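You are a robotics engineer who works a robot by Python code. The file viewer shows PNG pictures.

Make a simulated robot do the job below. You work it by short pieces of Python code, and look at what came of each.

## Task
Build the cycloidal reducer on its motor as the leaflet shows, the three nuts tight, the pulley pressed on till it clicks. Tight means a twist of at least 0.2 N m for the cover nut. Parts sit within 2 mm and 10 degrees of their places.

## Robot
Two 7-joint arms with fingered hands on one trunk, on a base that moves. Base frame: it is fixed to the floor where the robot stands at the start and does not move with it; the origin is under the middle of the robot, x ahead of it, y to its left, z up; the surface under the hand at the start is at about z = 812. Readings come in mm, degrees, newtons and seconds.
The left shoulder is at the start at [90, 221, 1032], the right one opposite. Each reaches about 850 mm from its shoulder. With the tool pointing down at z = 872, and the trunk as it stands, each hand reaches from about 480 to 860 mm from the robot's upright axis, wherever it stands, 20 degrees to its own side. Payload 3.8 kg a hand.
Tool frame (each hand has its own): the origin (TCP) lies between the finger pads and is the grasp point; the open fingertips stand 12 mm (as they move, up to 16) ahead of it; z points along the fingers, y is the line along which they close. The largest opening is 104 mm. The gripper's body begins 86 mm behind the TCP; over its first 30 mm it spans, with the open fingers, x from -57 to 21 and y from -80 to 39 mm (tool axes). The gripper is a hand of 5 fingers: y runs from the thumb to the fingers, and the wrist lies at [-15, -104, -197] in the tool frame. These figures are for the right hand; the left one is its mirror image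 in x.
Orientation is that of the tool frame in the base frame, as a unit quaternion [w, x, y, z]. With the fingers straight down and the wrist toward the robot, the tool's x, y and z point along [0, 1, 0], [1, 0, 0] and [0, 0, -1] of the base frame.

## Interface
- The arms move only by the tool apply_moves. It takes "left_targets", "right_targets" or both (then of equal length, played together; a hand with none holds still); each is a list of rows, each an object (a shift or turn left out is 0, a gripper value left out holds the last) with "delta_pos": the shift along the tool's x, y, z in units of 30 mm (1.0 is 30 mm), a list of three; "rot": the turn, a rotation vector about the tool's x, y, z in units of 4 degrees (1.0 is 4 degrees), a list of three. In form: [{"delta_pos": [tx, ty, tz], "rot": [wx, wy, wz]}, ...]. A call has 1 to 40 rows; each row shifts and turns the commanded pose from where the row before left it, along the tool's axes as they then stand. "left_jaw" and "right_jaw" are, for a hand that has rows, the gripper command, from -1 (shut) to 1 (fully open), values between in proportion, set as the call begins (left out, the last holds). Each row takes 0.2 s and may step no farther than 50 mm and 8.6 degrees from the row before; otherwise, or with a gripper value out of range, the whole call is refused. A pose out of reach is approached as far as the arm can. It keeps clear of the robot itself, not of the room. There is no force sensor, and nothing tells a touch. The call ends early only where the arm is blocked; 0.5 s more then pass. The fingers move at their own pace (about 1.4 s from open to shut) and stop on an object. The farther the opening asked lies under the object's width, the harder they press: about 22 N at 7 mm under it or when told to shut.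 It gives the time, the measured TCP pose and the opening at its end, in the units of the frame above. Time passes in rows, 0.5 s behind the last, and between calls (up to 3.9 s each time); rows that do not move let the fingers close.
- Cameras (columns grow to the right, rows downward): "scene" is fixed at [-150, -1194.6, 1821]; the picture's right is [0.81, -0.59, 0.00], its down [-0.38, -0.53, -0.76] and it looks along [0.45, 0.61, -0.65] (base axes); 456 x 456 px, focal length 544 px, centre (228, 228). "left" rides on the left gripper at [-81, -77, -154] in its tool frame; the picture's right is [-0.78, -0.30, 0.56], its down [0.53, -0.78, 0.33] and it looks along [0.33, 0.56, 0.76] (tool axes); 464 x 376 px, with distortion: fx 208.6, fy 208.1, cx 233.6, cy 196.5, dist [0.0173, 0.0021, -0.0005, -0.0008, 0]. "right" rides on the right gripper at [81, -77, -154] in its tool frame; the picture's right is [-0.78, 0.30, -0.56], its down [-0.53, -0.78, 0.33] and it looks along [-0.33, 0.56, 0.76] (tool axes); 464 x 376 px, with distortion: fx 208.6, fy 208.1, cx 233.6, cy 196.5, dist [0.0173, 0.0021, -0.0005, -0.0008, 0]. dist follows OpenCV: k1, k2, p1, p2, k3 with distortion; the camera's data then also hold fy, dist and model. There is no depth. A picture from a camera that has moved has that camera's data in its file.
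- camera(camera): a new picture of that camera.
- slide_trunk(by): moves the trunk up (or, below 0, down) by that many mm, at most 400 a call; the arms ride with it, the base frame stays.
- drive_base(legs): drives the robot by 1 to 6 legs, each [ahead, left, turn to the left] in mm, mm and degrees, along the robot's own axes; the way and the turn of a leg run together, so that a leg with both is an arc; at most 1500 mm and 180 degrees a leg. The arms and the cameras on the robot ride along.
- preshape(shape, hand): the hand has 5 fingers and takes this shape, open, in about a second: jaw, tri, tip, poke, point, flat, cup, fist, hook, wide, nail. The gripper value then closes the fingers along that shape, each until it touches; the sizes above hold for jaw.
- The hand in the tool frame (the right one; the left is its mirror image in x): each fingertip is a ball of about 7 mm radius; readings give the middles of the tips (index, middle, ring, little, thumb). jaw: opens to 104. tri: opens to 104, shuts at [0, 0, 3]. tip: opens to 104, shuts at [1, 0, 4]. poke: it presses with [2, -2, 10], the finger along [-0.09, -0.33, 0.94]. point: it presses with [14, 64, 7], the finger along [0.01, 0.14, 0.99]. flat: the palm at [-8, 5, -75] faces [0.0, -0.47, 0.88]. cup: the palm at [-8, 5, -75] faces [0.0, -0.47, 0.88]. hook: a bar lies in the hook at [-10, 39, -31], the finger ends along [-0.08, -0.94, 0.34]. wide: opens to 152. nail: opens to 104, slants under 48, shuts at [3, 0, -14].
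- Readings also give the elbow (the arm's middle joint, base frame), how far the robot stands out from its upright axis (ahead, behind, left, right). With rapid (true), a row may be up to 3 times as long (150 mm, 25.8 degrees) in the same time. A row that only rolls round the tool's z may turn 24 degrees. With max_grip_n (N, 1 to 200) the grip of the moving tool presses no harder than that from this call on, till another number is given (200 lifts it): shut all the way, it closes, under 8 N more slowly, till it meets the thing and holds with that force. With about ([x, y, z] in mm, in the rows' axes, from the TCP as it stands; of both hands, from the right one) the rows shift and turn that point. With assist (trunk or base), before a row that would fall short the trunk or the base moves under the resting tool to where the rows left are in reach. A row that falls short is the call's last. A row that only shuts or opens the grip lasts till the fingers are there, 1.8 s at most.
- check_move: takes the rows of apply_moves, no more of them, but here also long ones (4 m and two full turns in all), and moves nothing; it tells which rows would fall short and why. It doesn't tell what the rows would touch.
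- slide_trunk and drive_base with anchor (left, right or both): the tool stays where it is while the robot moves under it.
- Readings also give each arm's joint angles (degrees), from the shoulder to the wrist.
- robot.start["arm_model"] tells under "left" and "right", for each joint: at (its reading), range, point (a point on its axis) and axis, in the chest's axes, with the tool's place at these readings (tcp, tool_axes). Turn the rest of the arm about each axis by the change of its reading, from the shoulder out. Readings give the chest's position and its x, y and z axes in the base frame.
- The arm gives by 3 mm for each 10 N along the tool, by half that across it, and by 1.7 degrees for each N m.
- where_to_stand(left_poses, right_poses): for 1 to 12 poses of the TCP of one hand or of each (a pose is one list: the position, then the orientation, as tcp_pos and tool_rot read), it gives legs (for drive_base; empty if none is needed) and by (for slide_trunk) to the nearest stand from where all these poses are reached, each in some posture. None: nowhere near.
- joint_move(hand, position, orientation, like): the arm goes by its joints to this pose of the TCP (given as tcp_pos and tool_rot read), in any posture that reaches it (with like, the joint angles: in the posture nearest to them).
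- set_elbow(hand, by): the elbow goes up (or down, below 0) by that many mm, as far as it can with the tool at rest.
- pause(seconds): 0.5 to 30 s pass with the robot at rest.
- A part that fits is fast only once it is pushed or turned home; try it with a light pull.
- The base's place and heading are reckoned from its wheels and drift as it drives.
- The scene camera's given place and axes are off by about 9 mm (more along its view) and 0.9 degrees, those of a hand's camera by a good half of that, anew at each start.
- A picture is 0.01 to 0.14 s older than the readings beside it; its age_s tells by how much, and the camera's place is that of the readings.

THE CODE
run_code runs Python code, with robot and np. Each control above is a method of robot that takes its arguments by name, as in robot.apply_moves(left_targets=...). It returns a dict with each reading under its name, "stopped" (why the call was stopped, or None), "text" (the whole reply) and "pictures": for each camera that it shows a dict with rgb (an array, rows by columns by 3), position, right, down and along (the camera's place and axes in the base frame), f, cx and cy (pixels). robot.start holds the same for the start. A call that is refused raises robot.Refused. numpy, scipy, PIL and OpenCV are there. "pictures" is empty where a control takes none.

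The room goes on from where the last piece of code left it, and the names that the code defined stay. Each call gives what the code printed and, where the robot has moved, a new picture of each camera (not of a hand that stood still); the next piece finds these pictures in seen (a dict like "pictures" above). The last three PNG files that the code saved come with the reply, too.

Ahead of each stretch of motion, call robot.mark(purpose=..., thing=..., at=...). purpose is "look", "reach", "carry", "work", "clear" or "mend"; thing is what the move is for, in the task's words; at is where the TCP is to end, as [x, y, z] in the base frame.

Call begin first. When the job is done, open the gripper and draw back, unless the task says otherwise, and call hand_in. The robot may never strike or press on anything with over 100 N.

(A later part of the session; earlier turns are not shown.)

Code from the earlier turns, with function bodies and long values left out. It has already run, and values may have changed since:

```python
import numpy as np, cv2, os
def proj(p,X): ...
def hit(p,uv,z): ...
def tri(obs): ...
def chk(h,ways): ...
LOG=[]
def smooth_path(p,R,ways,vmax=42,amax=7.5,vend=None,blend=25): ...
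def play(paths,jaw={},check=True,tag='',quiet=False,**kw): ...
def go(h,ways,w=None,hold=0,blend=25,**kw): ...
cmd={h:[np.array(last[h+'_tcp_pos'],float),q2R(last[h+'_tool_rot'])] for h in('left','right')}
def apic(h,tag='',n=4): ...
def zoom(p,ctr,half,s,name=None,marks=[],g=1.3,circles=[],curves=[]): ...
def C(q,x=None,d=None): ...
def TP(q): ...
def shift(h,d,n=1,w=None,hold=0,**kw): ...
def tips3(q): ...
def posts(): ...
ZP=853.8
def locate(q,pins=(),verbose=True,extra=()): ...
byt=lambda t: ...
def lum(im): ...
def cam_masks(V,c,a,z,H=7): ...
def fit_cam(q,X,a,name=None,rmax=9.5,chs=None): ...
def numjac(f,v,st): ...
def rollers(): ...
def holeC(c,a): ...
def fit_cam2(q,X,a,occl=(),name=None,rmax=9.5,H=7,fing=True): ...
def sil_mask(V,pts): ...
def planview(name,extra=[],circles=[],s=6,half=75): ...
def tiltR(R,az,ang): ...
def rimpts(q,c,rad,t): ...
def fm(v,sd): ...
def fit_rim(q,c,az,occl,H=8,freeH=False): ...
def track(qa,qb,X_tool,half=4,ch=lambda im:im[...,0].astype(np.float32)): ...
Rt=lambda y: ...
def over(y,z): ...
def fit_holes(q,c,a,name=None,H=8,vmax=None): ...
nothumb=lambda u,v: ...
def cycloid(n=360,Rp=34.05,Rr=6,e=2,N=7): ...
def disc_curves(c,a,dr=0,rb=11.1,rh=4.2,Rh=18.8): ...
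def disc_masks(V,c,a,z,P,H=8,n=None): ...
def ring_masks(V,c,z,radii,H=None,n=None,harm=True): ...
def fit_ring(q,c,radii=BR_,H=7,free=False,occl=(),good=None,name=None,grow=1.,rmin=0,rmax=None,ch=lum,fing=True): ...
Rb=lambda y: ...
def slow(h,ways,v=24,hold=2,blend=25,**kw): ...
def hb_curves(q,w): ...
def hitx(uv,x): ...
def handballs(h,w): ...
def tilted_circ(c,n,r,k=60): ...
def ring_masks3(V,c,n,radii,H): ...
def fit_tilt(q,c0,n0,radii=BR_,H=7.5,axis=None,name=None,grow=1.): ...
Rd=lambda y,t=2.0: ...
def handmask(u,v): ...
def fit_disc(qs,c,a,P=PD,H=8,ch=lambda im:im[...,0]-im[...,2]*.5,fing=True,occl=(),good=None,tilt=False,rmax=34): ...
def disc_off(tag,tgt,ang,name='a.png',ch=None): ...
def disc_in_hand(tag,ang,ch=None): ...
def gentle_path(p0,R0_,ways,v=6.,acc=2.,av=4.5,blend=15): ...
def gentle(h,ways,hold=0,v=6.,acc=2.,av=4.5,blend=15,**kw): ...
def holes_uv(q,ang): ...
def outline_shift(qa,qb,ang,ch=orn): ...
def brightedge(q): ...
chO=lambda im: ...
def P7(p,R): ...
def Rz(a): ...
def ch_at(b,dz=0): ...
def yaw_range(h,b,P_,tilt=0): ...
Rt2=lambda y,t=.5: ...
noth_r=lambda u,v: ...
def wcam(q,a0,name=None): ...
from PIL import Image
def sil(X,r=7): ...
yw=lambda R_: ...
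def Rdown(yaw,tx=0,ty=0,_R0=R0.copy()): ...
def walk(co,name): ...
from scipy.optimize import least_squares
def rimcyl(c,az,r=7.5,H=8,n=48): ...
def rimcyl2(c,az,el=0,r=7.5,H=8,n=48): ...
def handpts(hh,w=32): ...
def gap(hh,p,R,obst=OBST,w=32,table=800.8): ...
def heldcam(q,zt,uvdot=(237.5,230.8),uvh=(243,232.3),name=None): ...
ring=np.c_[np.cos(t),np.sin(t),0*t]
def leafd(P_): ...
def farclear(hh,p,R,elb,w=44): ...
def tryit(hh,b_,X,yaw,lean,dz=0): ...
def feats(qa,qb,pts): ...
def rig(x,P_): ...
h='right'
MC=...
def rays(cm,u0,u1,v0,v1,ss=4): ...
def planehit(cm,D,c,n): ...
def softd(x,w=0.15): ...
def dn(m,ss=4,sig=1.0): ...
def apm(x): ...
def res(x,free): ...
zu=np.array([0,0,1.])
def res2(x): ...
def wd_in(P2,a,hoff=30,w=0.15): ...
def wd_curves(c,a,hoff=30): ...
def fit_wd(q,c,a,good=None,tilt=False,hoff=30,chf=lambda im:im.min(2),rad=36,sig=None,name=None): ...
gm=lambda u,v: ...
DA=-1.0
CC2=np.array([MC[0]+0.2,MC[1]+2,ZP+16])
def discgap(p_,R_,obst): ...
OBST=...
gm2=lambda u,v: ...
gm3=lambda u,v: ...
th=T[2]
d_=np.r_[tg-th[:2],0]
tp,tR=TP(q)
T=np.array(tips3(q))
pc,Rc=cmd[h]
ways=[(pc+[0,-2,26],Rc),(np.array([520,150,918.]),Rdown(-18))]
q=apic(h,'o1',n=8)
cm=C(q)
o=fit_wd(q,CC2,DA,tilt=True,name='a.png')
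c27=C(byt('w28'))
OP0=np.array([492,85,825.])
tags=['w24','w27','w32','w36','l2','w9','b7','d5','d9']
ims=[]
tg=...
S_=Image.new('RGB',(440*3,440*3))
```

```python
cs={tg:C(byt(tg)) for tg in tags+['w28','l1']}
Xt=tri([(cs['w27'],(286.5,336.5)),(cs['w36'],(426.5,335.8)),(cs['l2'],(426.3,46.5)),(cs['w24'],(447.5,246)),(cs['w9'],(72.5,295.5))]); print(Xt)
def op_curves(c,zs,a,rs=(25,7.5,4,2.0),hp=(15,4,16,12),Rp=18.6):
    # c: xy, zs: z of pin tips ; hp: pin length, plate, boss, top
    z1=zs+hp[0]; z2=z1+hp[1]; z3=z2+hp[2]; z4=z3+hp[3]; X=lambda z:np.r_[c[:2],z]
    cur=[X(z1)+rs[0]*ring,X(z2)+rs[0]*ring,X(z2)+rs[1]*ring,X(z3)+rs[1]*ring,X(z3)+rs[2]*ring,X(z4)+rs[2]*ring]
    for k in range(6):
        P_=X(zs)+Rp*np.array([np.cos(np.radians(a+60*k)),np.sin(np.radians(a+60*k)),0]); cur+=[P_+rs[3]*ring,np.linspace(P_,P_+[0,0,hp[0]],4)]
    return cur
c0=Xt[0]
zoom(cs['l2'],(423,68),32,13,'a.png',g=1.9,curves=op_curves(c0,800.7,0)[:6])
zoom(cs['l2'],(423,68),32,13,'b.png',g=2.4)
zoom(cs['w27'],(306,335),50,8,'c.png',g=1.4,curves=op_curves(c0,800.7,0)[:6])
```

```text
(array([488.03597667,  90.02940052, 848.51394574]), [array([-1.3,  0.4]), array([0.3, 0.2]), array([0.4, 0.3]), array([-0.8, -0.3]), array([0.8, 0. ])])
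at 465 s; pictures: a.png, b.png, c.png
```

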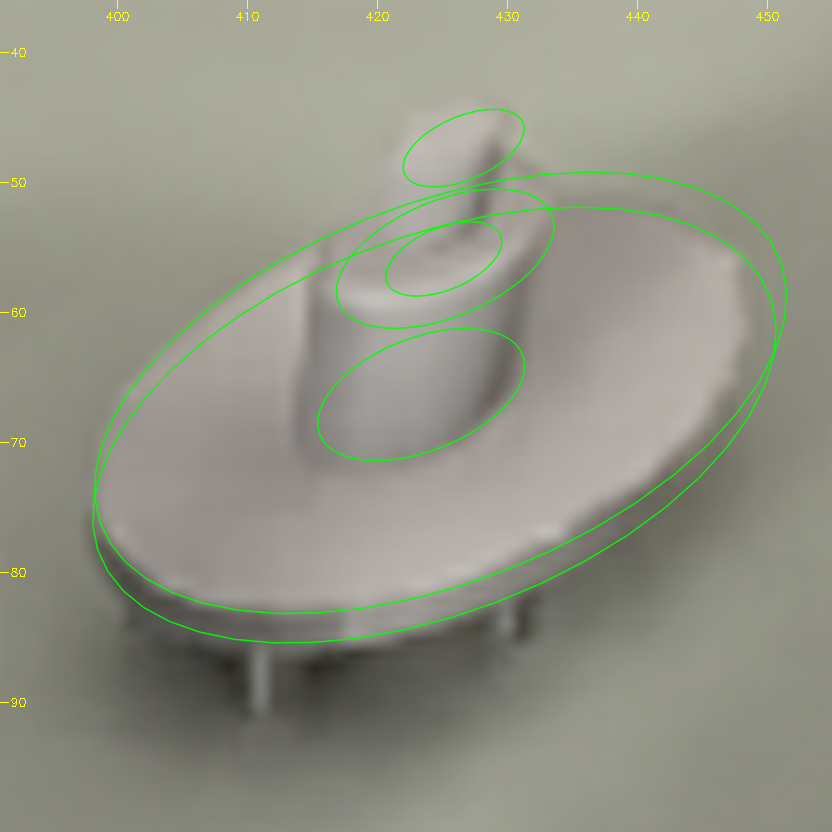

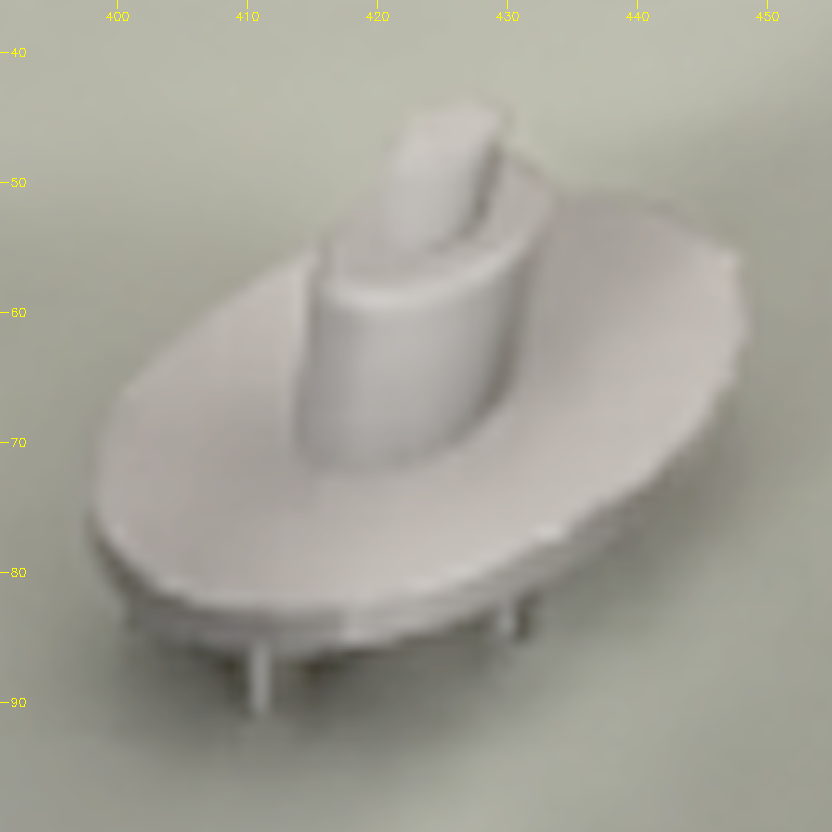

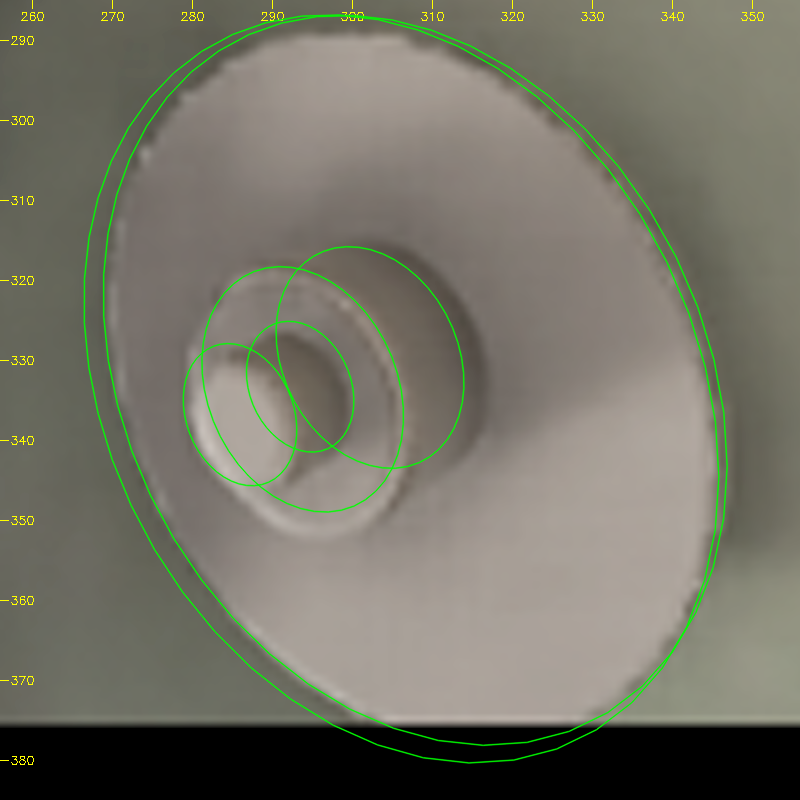

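```python
def circ_res(cm,X,r,pts):
    return [np.linalg.norm(hit(cm,p_,X[2])[:2]-X[:2])-r for p_ in pts]
P27=[(300,288.8),(320,295),(335,311),(343.5,333),(344.3,355),(337,371),(290,365.5),(276,345),(270.2,322),(274,304),(284,293.5)]
Pl2=[(398.3,72),(402,65),(412,57),(438,51),(446,54),(448.5,61),(444,69),(433,77),(420,82),(408,82.5),(401,79)]
P36=[(380.3,317),(386,300),(408,292.5),(435,300),(455,315),(440,371.3),(420,367),(400,353),(386,335)]
def rr(x): return np.r_[circ_res(cs['w27'],x[:3],x[3],P27),circ_res(cs['l2'],x[:3],x[3],Pl2),circ_res(cs['w36'],x[:3],x[3],P36)]
o=least_squares(rr,[488,90,819,24]); print(o.x.round(2),o.fun.round(1))
zt=o.x[2]
o2=least_squares(lambda x:circ_res(cs['l2'],np.r_[x,zt],o.x[3],Pl2),o.x[:2]); cl=o2.x; print(cl)
for uv in ((411,89.8),(430.3,84),(411.5,89.5),(430.8,84)):
    F=hit(cs['l2'],uv,800.7)[:2]-cl; print(uv,np.hypot(*F).round(1),np.degrees(np.arctan2(F[1],F[0])).round(1))
print(np.degrees(np.arctan2(*(cs['l2']['position'][:2]-cl)[::-1])))
ims=[]
for a_ in (25,31,37):
    zoom(cs['l2'],(420,80),20,12,'t.png',g=2.2,curves=op_curves(cl,800.7,a_,rs=(o.x[3],8.4,4,2),hp=(zt-804.7,4,20,10))); ims.append(Image.open('t.png').copy())
W_=ims[0].size[0]; S_=Image.new('RGB',(W_*3,W_))
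for i,m in enumerate(ims): S_.paste(m,(i*W_,0))
S_.save('a.png')
```

```text
[488.53  89.81 818.46  23.75] [-0.5  0.5  0.5  0.4  1.2  1.8 -0.2 -1.3 -1.1 -0.9 -1.1  1.2  1.1  0.8 -0.3 -0.5 -0.8 -1.2 -1.3 -0.3  0.4  0.4  0.7  1.   0.3 -0.5 -0.9 -0.2  0.6  0.2  0.1]
[489.5653232   90.21184753]
(411, 89.8) 19.9 112.0
(430.3, 84) 18.4 172.2
(411.5, 89.5) 19.4 113.0
(430.8, 84) 18.8 173.1
133.77392557029833
at 465 s; pictures: t.png, a.png
```

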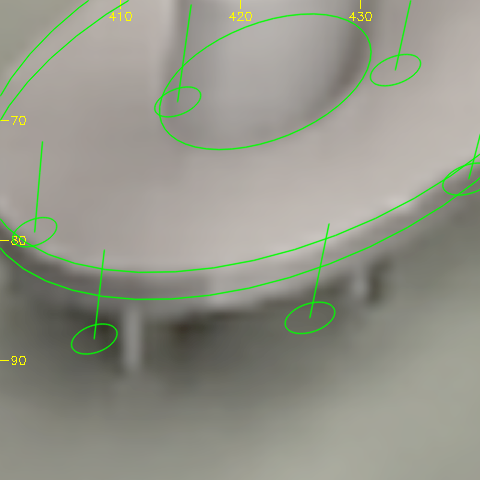

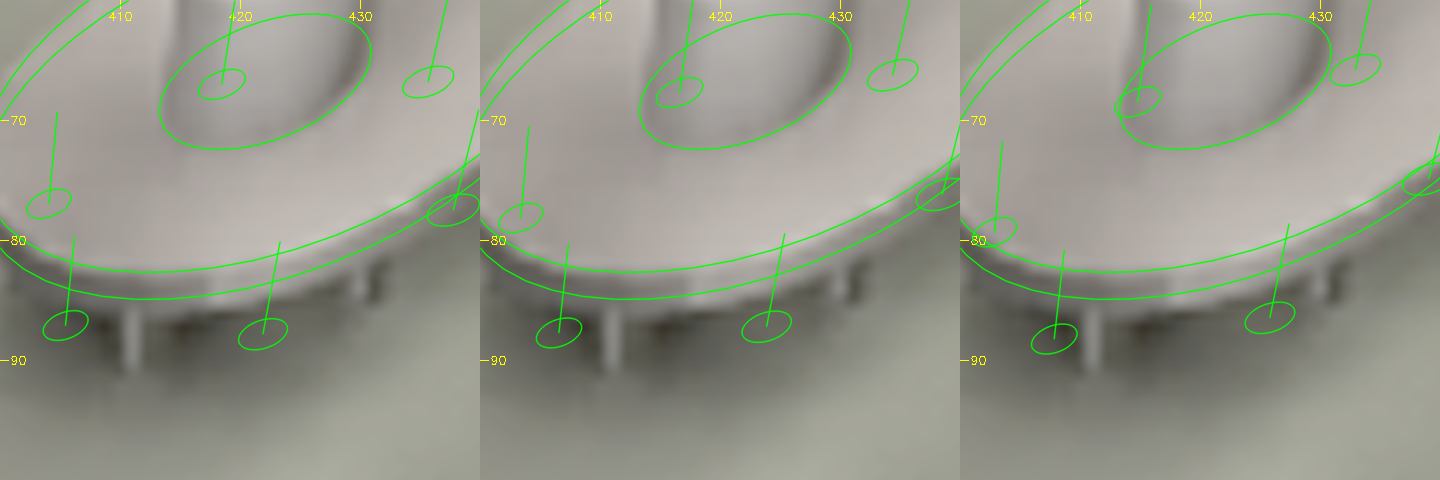

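```python
OP=np.array([487.2,88.0,818.5]); R=Rdown(-14); e=np.array([2,2,-2.3])
p=OP-R@np.array([0,-1.0,0])-e
pc,Rc=cmd[h]
ways=[(np.array([505,115,919.]),Rdown(-16)),(np.r_[p[:2],900],R),(np.r_[p[:2],866],R)]
print(chk(h,ways+[(np.r_[p[:2],836],R)]).split('\n')[0])
path=smooth_path(pc,Rc,ways,vmax=30,blend=14); print([round(float(gap('right',p_+e,R_,obst=posts()+OBST[:2],w=34)),1) for p_,R_ in path])
play({h:path})
q=apic(h,'o2',n=8); cm=C(q); tp,tR=TP(q)
zoom(cm,proj(cm,OP),44,10,'a.png',g=1.6,curves=op_curves(OP,800.7,51,rs=(23.8,8.4,4,2),hp=(14,3.8,20,10)))
zoom(cm,proj(cm,OP),44,10,'b.png',g=2.0)
```

```text
every row is in reach
[12.0, 38.6, 48.5, 42.9]
right tcp [485.8  88.9 861.3] err [-0.4  3.1 -4.7] roterr [ 0.    0.   -0.22] w 34.2 elbow [603.8, -130.5, 1131.1] q [ 145   56 -122  140  -92  109  -27]
at 466 s; pictures: scene, right, a.png, b.png
```

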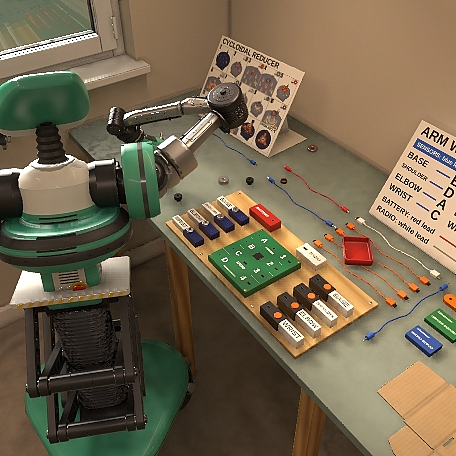

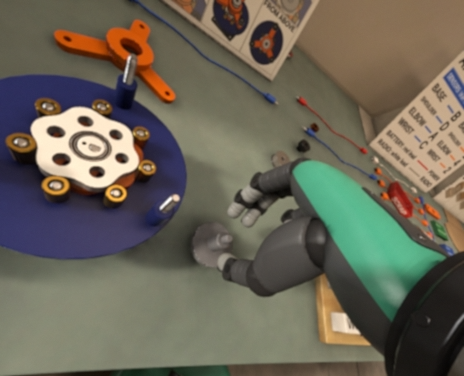

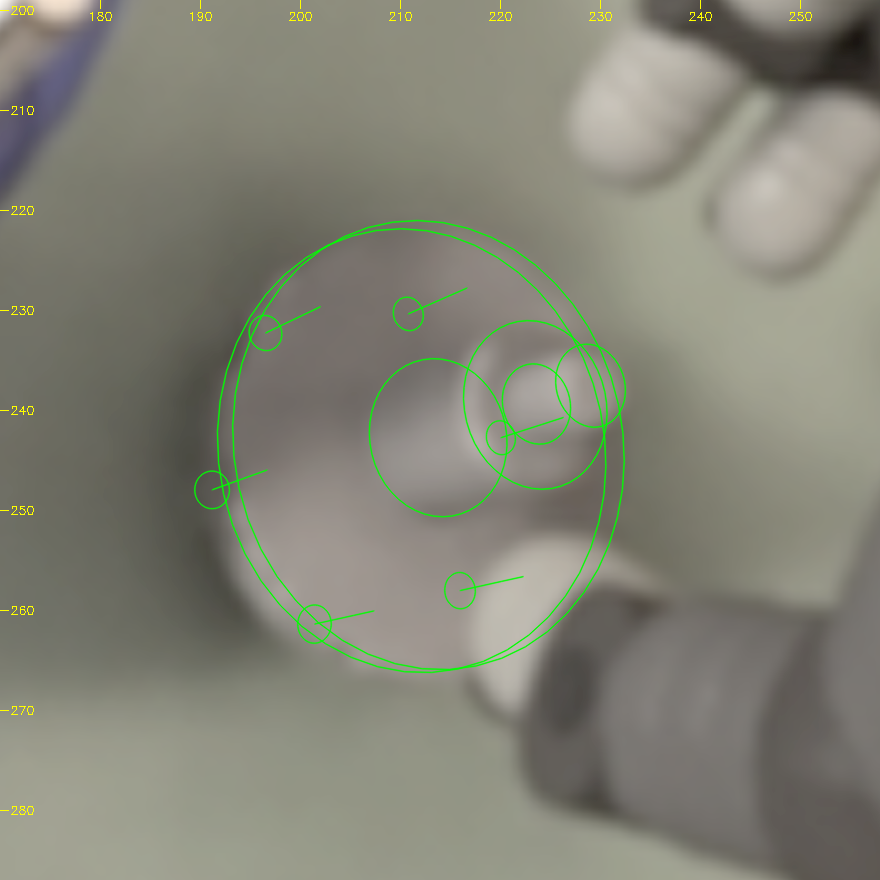

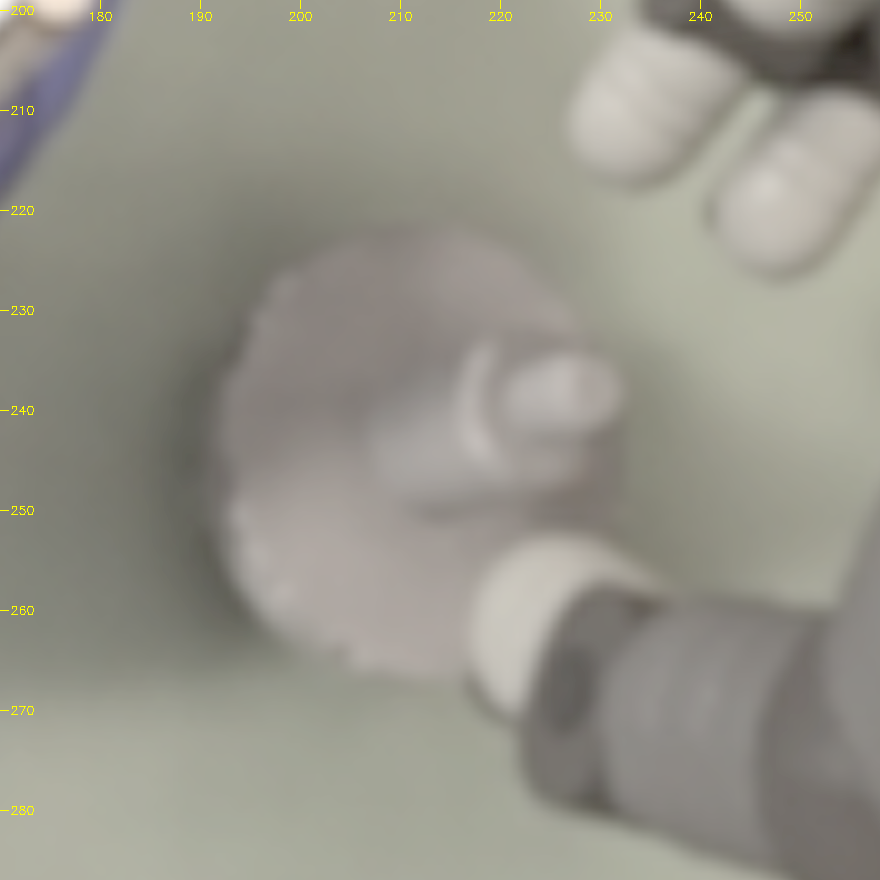

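```python
Xo=np.array([488.5,89.8,810]); cand=[]
for i,x_ in enumerate(LOG):
    if not isinstance(x_,dict) or x_.get('hand') not in('left','right') or 'rgb' not in x_: continue
    try: c_=C(x_)
    except Exception: continue
    v=Xo-c_['position']; dd=np.linalg.norm(v); el=np.degrees(np.arcsin(-v[2]/dd))
    if v@c_['along']<=0: continue
    uv=proj(c_,Xo)
    if 15<uv[0]<449 and 15<uv[1]<361 and el<50 and dd<400: cand.append((round(dd*(1+max(0,el-35)/25)*(1.4 if x_['hand']=='right' else 1)),i,x_.get('tag'),x_['hand'],round(dd),round(el),round(np.degrees(np.arctan2(-v[1],-v[0])))))
cand.sort(); print(cand[:30])
sel=[];
for c_ in cand:
    if all(abs(c_[6]-s_[6])>6 or c_[3]!=s_[3] for s_ in sel): sel.append(c_)
sel=sel[:9]; ims=[]
for s_ in sel:
    c_=C(LOG[s_[1]]); uv=proj(c_,Xo); hf=int(208/s_[4]*34*(1+0.35*np.hypot(uv[0]-233,uv[1]-196)/208))
    zoom(c_,uv,hf,max(2,int(round(220/hf))),'t.png',g=2.0); ims.append(Image.open('t.png').resize((440,440)))
S_=Image.new('RGB',(440*3,440*3))
for i,m in enumerate(ims): S_.paste(m,((i%3)*440,(i//3)*440))
S_.save('a.png'); print(sel)
```

```text
[(346, 142, 'd1u', 'left', 346, 28, 106), (359, 139, 'd1hov', 'left', 359, 31, 105), (361, 144, 'd2hov', 'left', 361, 28, 106), (374, 112, 'c3f', 'left', 334, 38, 73), (374, 113, 'c3f2', 'left', 334, 38, 73), (374, 150, 'd3h', 'left', 374, 24, 100), (375, 114, 'c3g', 'left', 333, 38, 73), (377, 149, 'd3g', 'left', 377, 25, 100), (379, 151, 'd3u', 'left', 379, 26, 100), (382, 24, 'ly6', 'left', 259, 47, 101), (382, 146, 'd2h', 'left', 382, 24, 100), (382, 152, 'd3v', 'left', 382, 28, 99), (384, 23, 'ly5', 'left', 259, 47, 101), (385, 115, 'c3h', 'left', 330, 39, 74), (386, 145, 'd2g', 'left', 386, 24, 100), (386, 147, 'd2u', 'left', 386, 25, 100), (395, 148, 'd2v', 'left', 395, 31, 97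), (397, 116, 'c3u0', 'left', 332, 40, 74), (397, 117, 'c3u1', 'left', 332, 40, 74), (398, 22, 'ly4', 'left', 264, 48, 102), (398, 153, 'd3w', 'left', 398, 35, 94), (404, 25, 'ly7', 'left', 266, 48, 101), (413, 111, 'c3e', 'left', 347, 40, 72), (426, 20, 'ly2', 'left', 271, 49, 103), (437, 19, 'ly1', 'left', 278, 49, 100), (449, 105, 'c2p', 'left', 326, 44, 82), (449, 156, 'd3in', 'left', 301, 47, 102), (455, 155, 'd3p2', 'left', 303, 48, 102), (457, 143, 'd1p', 'left', 307, 47, 102), (458, 118, 'c3u2', 'left', 320, 46, 95)]
[(346, 142, 'd1u', 'left', 346, 28, 106), (374, 112, 'c3f', 'left', 334, 38, 73), (382, 152, 'd3v', 'left', 382, 28, 99), (449, 105, 'c2p', 'left', 326, 44, 82), (581, 221, 'b9', 'right', 276, 48, 113), (641, 232, 'd10', 'right', 314, 46, 104)]
at 466 s; pictures: t.png, a.png
```

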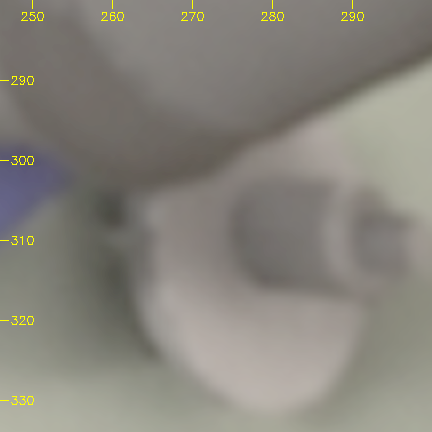

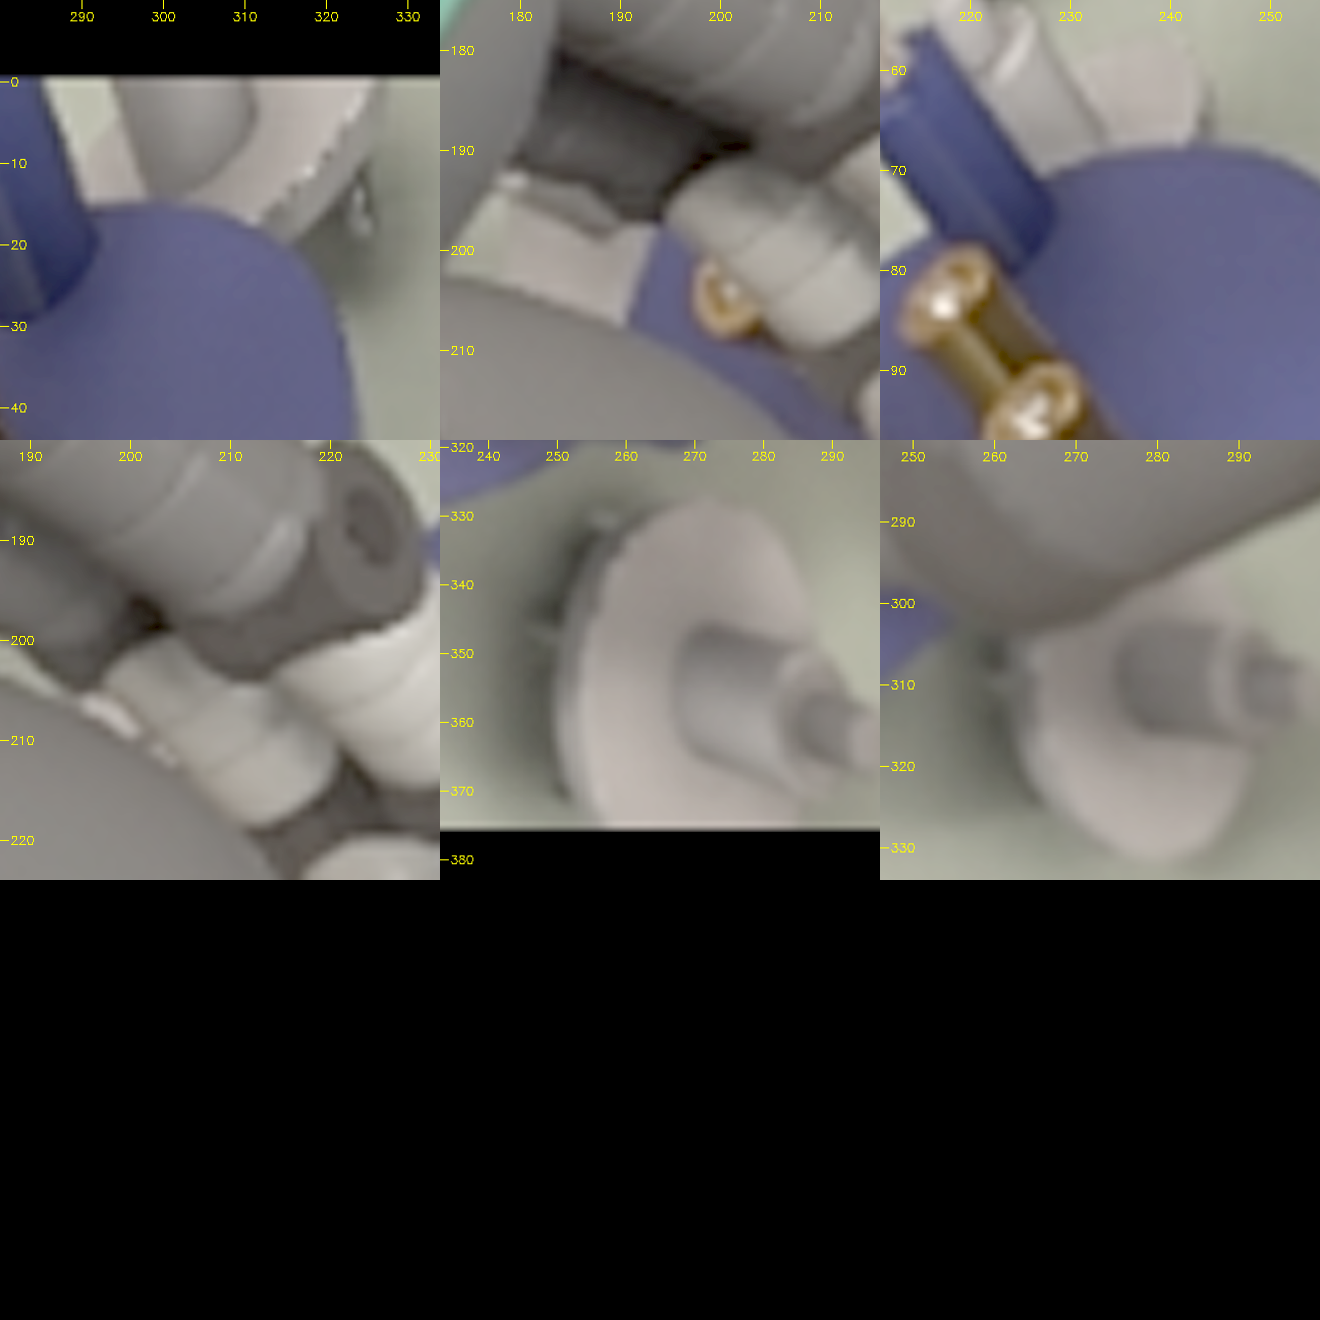

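```python
ims=[]
for tg in ('b9','d5'):
    c_=C(byt(tg)); uv=proj(c_,OP-[0,0,6])
    for a_ in (None,47,51,55):
        zoom(c_,uv-[6,0],24,8,'t.png',g=2.2,curves=[] if a_ is None else op_curves(OP,800.7,a_,rs=(23.8,8.4,4,2),hp=(14,3.8,20,10))); ims.append(Image.open('t.png').copy())
W_=ims[0].size[0]; S_=Image.new('RGB',(W_*4,W_*2))
for i,m in enumerate(ims): S_.paste(m,((i%4)*W_,(i//4)*W_))
S_.save('a.png')
tp,tR=TP(q); e=tp-cmd[h][0]; R=cmd[h][1]
p=OP+[-0.2,0,0]-R@np.array([0,-1.0,0])-e
play({h:[(np.r_[p[:2],z-e[2]],R) for z in (856,848,840,835.5)]},jaw={h:30})
q=apic(h,'o3',n=6); cm=C(q); tp,tR=TP(q); print('tool',tR.T@(OP-tp),np.array(tips3(q)).round(1))
zoom(cm,proj(cm,OP),44,10,'b.png',g=1.6,curves=op_curves(OP,800.7,51,rs=(23.8,8.4,4,2),hp=(14,3.8,20,10)))
```

```text
right tcp [490.8  86.1 836.5] err [ 2.3  2.3 -3.1] roterr [-0.09 -0.07 -0.22] w 31.0 elbow [609.1, -129.6, 1124.2] q [ 142   57 -125  140  -96  107  -26]
tool [ 1.07143568 -2.88616029 17.94764498] [[513.3  89.3 832.8]
 [508.5  72.4 834.3]
 [467.3  91.9 833.8]]
at 467 s; pictures: scene, right, t.png, a.png, b.png
```

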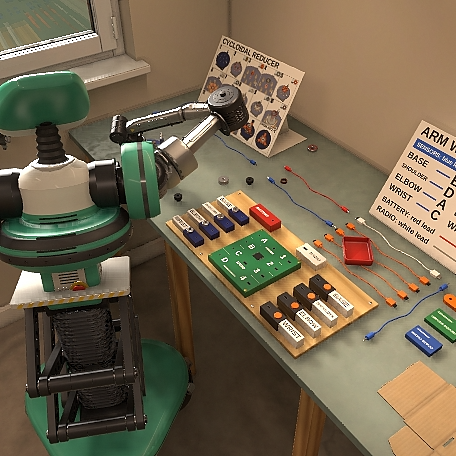

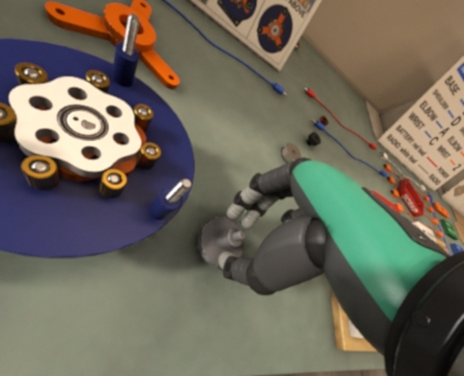

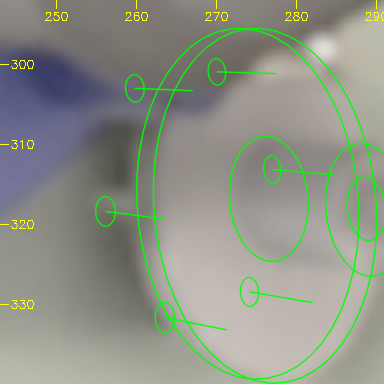

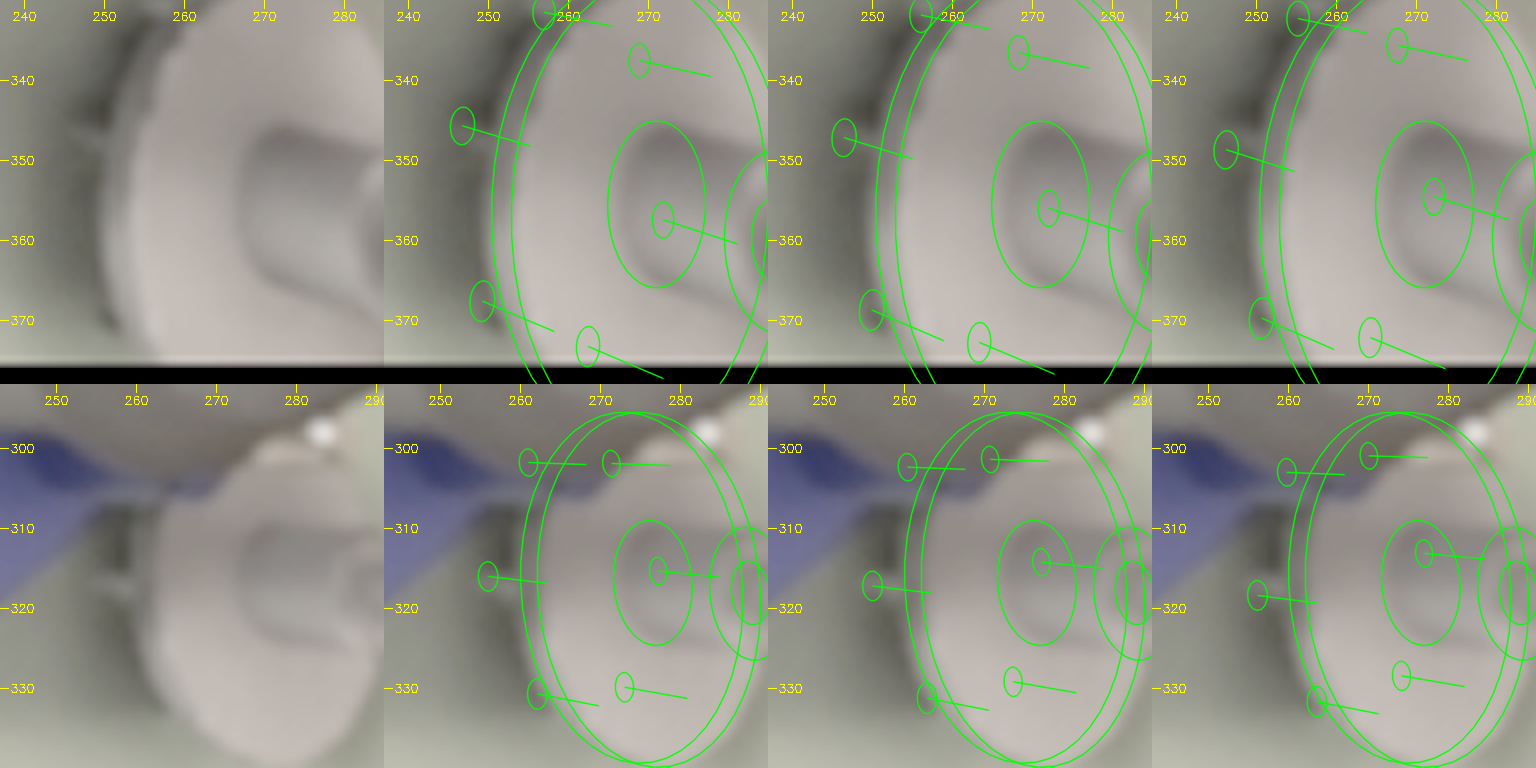

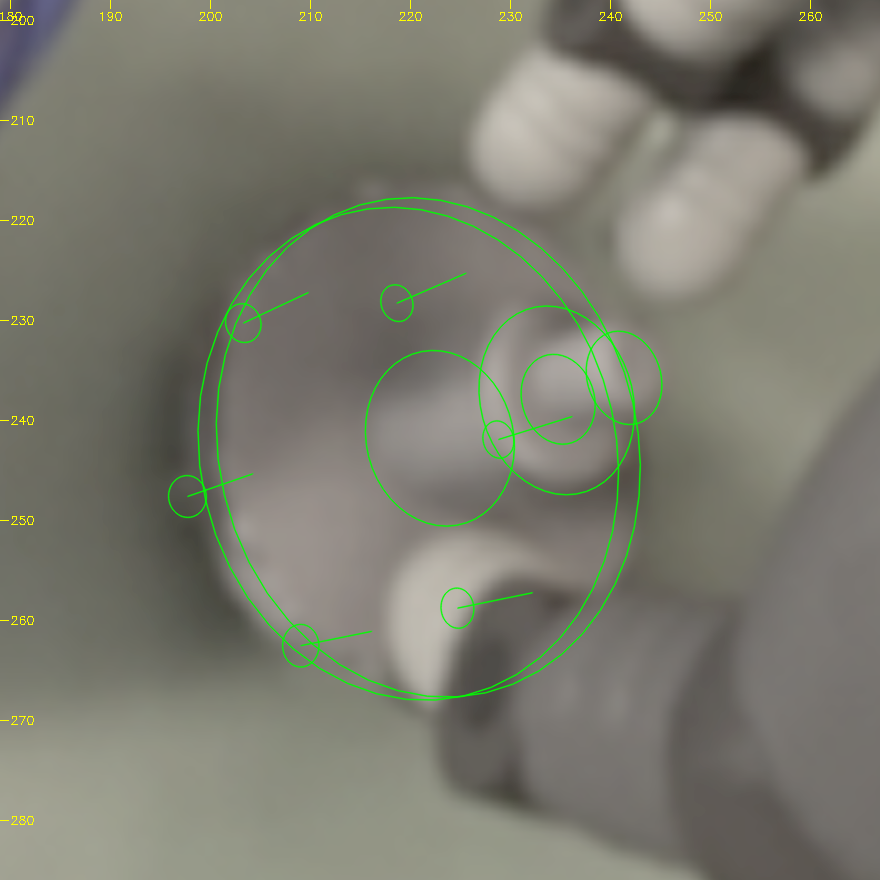

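```python
d_=R@np.array([1.2,-0.3,0]); d_[2]=-3.0
shift(h,d_,n=1)
play({h:[cmd[h]]},jaw={h:0},max_grip_n=4)
q=apic(h,'o4',n=4); cm=C(q); tp,tR=TP(q); print(q['tips'][[0,1,4]].tolist(),q['w'],yw(tR))
def fit_op(q,c,good=None,r=23.9,th=3.8,chf=None,name=None):
    cm=C(q); U=np.array(proj(cm,np.r_[c+30*ring,c+30*ring-[0,0,5]])); u0,v0=U.min(0).astype(int); u1,v1=U.max(0).astype(int)+1
    D=rays(cm,u0,u1,v0,v1,ss=3); im=q['rgb'][v0:v1,u0:u1].astype(float)
    y=(im[...,0]+im[...,2]-2*im[...,1])/im.sum(2)*300 if chf is None else chf(im)
    UU,VV=np.meshgrid(np.arange(u0,u1),np.arange(v0,v1)); ok=np.ones(y.shape,bool) if good is None else good(UU,VV)
    rr_=dn(np.linalg.norm(planehit(cm,D,c-[0,0,1.5],zu),axis=-1),3,0.1); ok&=(rr_>19)&(rr_<29)
    def res(x):
        m=dn(np.maximum(*[softd(np.linalg.norm(planehit(cm,D,c+[x[0],x[1],-z],zu),axis=-1)-r-x[2],0.25) for z in (0,th)]),3,1.0)
        A_=np.stack([m,np.ones(m.shape)],-1)[ok]; k=np.linalg.lstsq(A_,y[ok],rcond=None)[0]; return np.r_[A_@k-y[ok],3*x[2]]
    o=least_squares(res,[0,0,0],loss='soft_l1',f_scale=2); c2=c+[o.x[0],o.x[1],0]
    if name: zoom(cm,proj(cm,c2),44,10,name,g=1.6,curves=op_curves(c2,c2[2]-17.8,0,rs=(r+o.x[2],8.4,4,2),hp=(14,3.8,20,10))[:6])
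    return c2,o.x[2],np.sqrt(np.mean(o.fun**2))
gop=lambda u,v: ~((v>245)&(u>214))&~((v<232)&(u>222))&(u<232)
o=fit_op(q,OP+[-1,0.5,0],good=gop,name='a.png'); HO=tR.T@(o[0]-tp); print(o,'tool',HO)
```

```text
right tcp [489.7  87.1 833. ] err [ 1.2  2.  -3.6] roterr [ 0.    0.   -0.38] w 31.4 elbow [607.5, -125.7, 1123.1] q [ 142   56 -125  140  -97  107  -25]
right tcp [489.7  87.1 833.4] err [ 1.2  2.  -3.2] roterr [ 0.    0.   -0.38] w 9.4 elbow [607.5, -125.7, 1123.1] q [ 142   56 -125  140  -97  107  -25]
[[8.7, 11.5, 4.4], [-7.9, 5.9, 5.7], [-0.1, -17.9, 3.0]] 9.4 -14.3
(array([486.90193738,  89.07404265, 818.5       ]), np.float64(0.318564993676945), np.float64(2.450958395990058)) tool [ 1.49522273 -2.45620544 15.29320486]
at 469 s; pictures: scene, right, a.png
```

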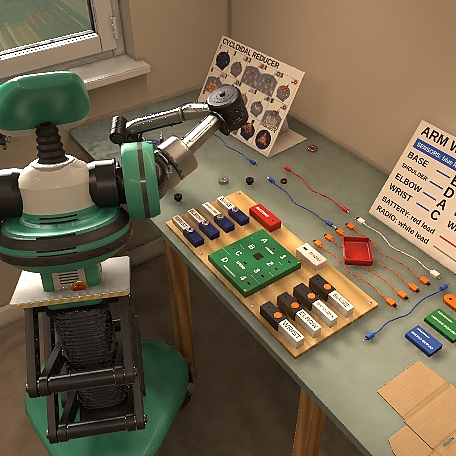

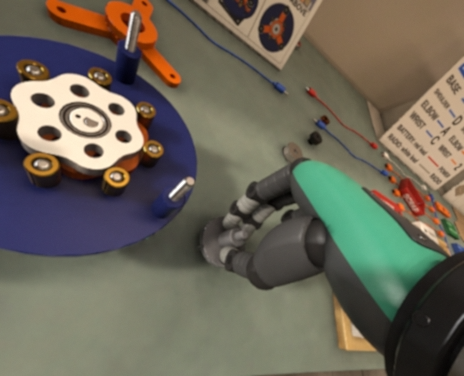

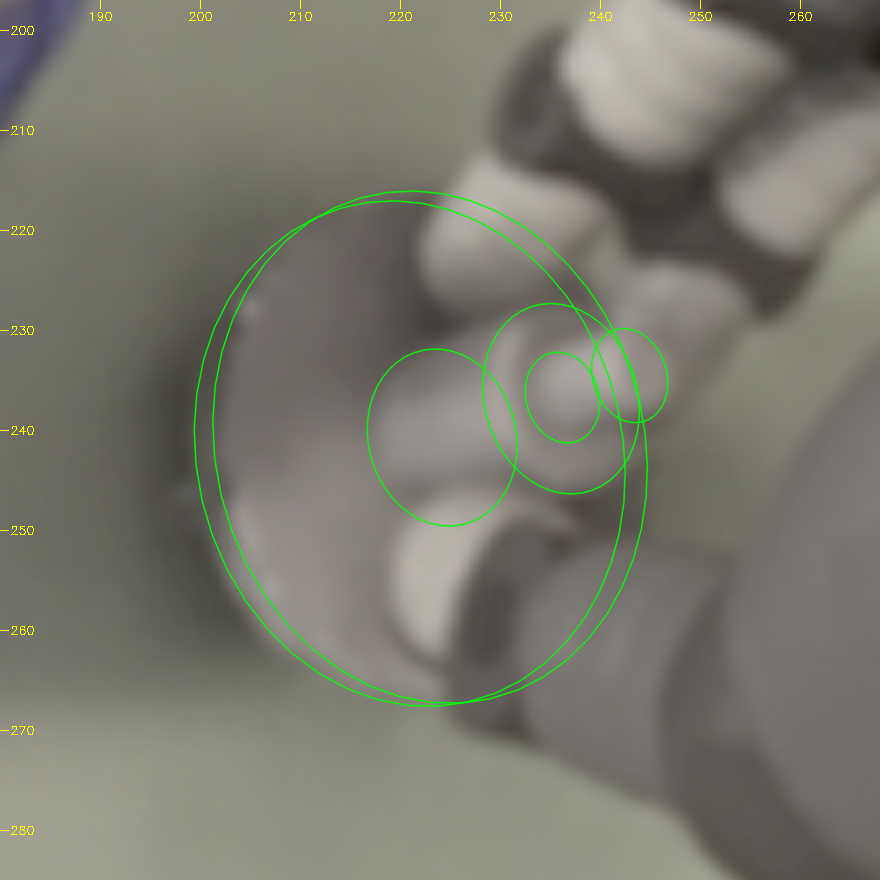

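```python
robot.mark(purpose='carry',thing='output plate',at=[519,209,889])
R=Rdown(-35.6); e=np.array([2,2.2,-2.8]); HO=np.array([1.6,-2.4,15.2])
p=np.array([MC[0],MC[1]+1.2,ZP+16+4+17.8])-R@HO-e; print(p)
pc,Rc=cmd[h]
ways=[(pc+[2,0,14],Rc),(np.array([512,100,900.]),Rdown(-20)),(np.array([537,165,920.]),Rdown(-31)),(p+[0,-2,7],R),(p,R)]
path=gentle_path(pc,Rc,ways,20,4,4.5,18)
def opgap(p_,R_):
    c_=p_+R_@HO; return min(np.hypot(max(np.linalg.norm(c_[:2]-o_[:2])-r_-24,0),max(c_[2]-18-z_,0)) for o_,r_,z_ in OBST[:8])
print(len(path),[(round(float(gap('right',p_+e,R_,obst=OBST[:8],w=12))),round(opgap(p_+e,R_))) for p_,R_ in path])
play({h:path})
q=apic(h,'o5',n=6); locate(q); cm=C(q); tp,tR=TP(q); print(q['tips'][[0,1,4]].tolist(),q['w'],yw(tR))
cO=tp+tR@HO; PAa=50.5+yw(tR)+14.3; print('off',cO[:2]-MC,'pin tips',cO[2]-17.8-ZP-16,PAa)
zoom(cm,proj(cm,cO-[0,0,10]),44,10,'a.png',g=1.2,curves=op_curves(cO,cO[2]-17.8,PAa,rs=(24,8.4,4,2),hp=(14,3.8,20,10)))
zoom(cm,proj(cm,cO-[0,0,10]),44,10,'b.png',g=1.2)
```

```text
[516.55464431 207.70283408 909.6       ]
14 [(23, 30), (31, 30), (39, 27), (36, 22), (36, 16), (32, 10), (23, 15), (21, 6), (26, 11), (32, 12), (30, 11), (30, 10), (26, 6), (22, 3)]
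right tcp [519.  209.5 908.7] err [ 2.4  1.8 -0.9] roterr [ 0.26  0.   -0.5 ] w 9.1 elbow [557.7, -38.7, 1164.8] q [ 142   34 -121  101  -79  110  -26]
locate [-0.04 -0.64 -0.72  0.12  0.02  0.  ] rim pts 109 med 0.21 pins []
[[9.1, 10.2, 4.1], [-9.4, 7.4, 3.1], [0.7, -15.8, 3.8]] 9.1 -36.0
off [-0.38861843  0.46078384] pin tips 5.379136897787589 28.8
at 473 s; pictures: scene, right, a.png, b.png
```

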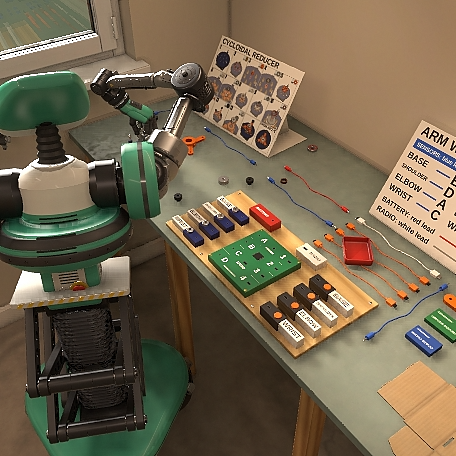

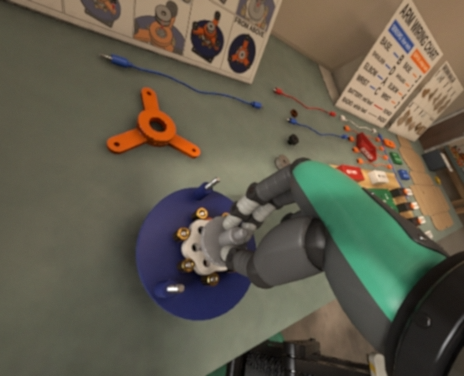

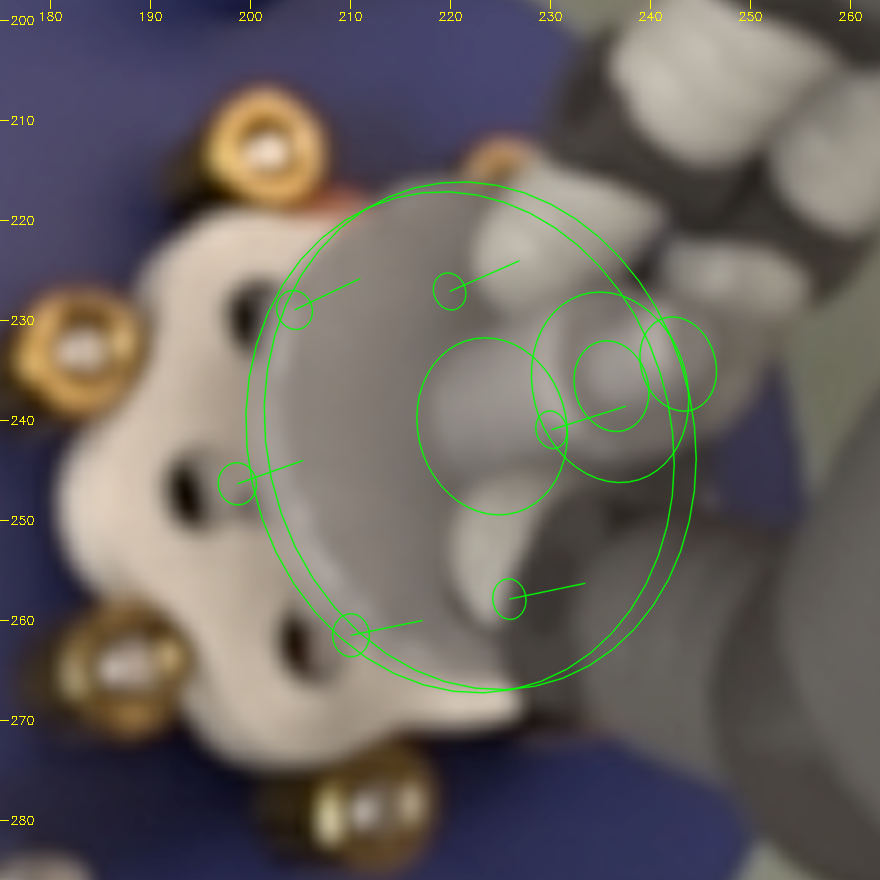

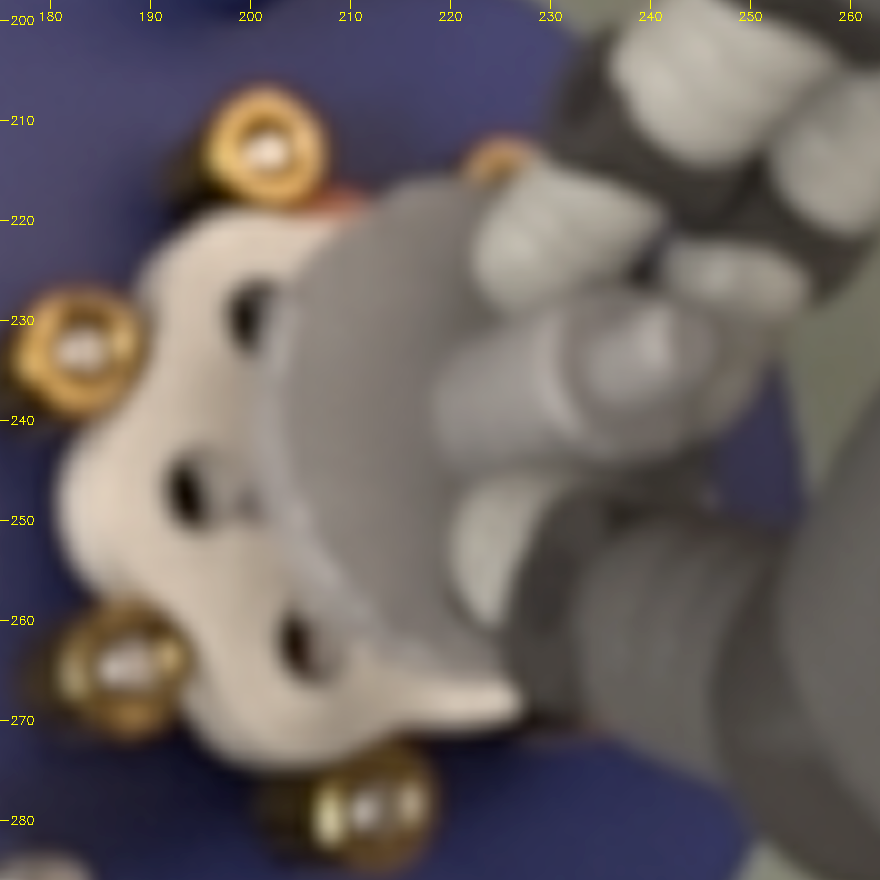

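```python
gop2=lambda u,v: ((u<224)&(v>220)&~((v>245)&(u>218)&(v<264)))
o=fit_op(q,cO,good=gop2,chf=lambda im:im[...,0]/8); print(o,'tool',tR.T@(o[0]-tp),'off',o[0][:2]-MC)
q2=apic(h,'o5b',n=12); q2['d']=q['d']; cm=C(q2)
zoom(cm,(203,246),20,20,'a.png',g=1.0)
zoom(cm,(203,246),20,20,'b.png',g=1.0,curves=op_curves(o[0],o[0][2]-17.8,PAa,rs=(24,8.4,4,2),hp=(14,3.8,20,10))+wd_curves(CC2,-1.7)[2:])
zoom(C(byt('o4')),(203,246),20,20,'c.png',g=2.5)
```

```text
(array([516.99237384, 206.56240815, 892.9791369 ]), np.float64(0.06916853140228835), np.float64(3.9046835887136324)) tool [-2.77507875  0.59391458 15.16872953] off [-0.5422254  -4.83848228]
at 473 s; pictures: a.png, b.png, c.png
```

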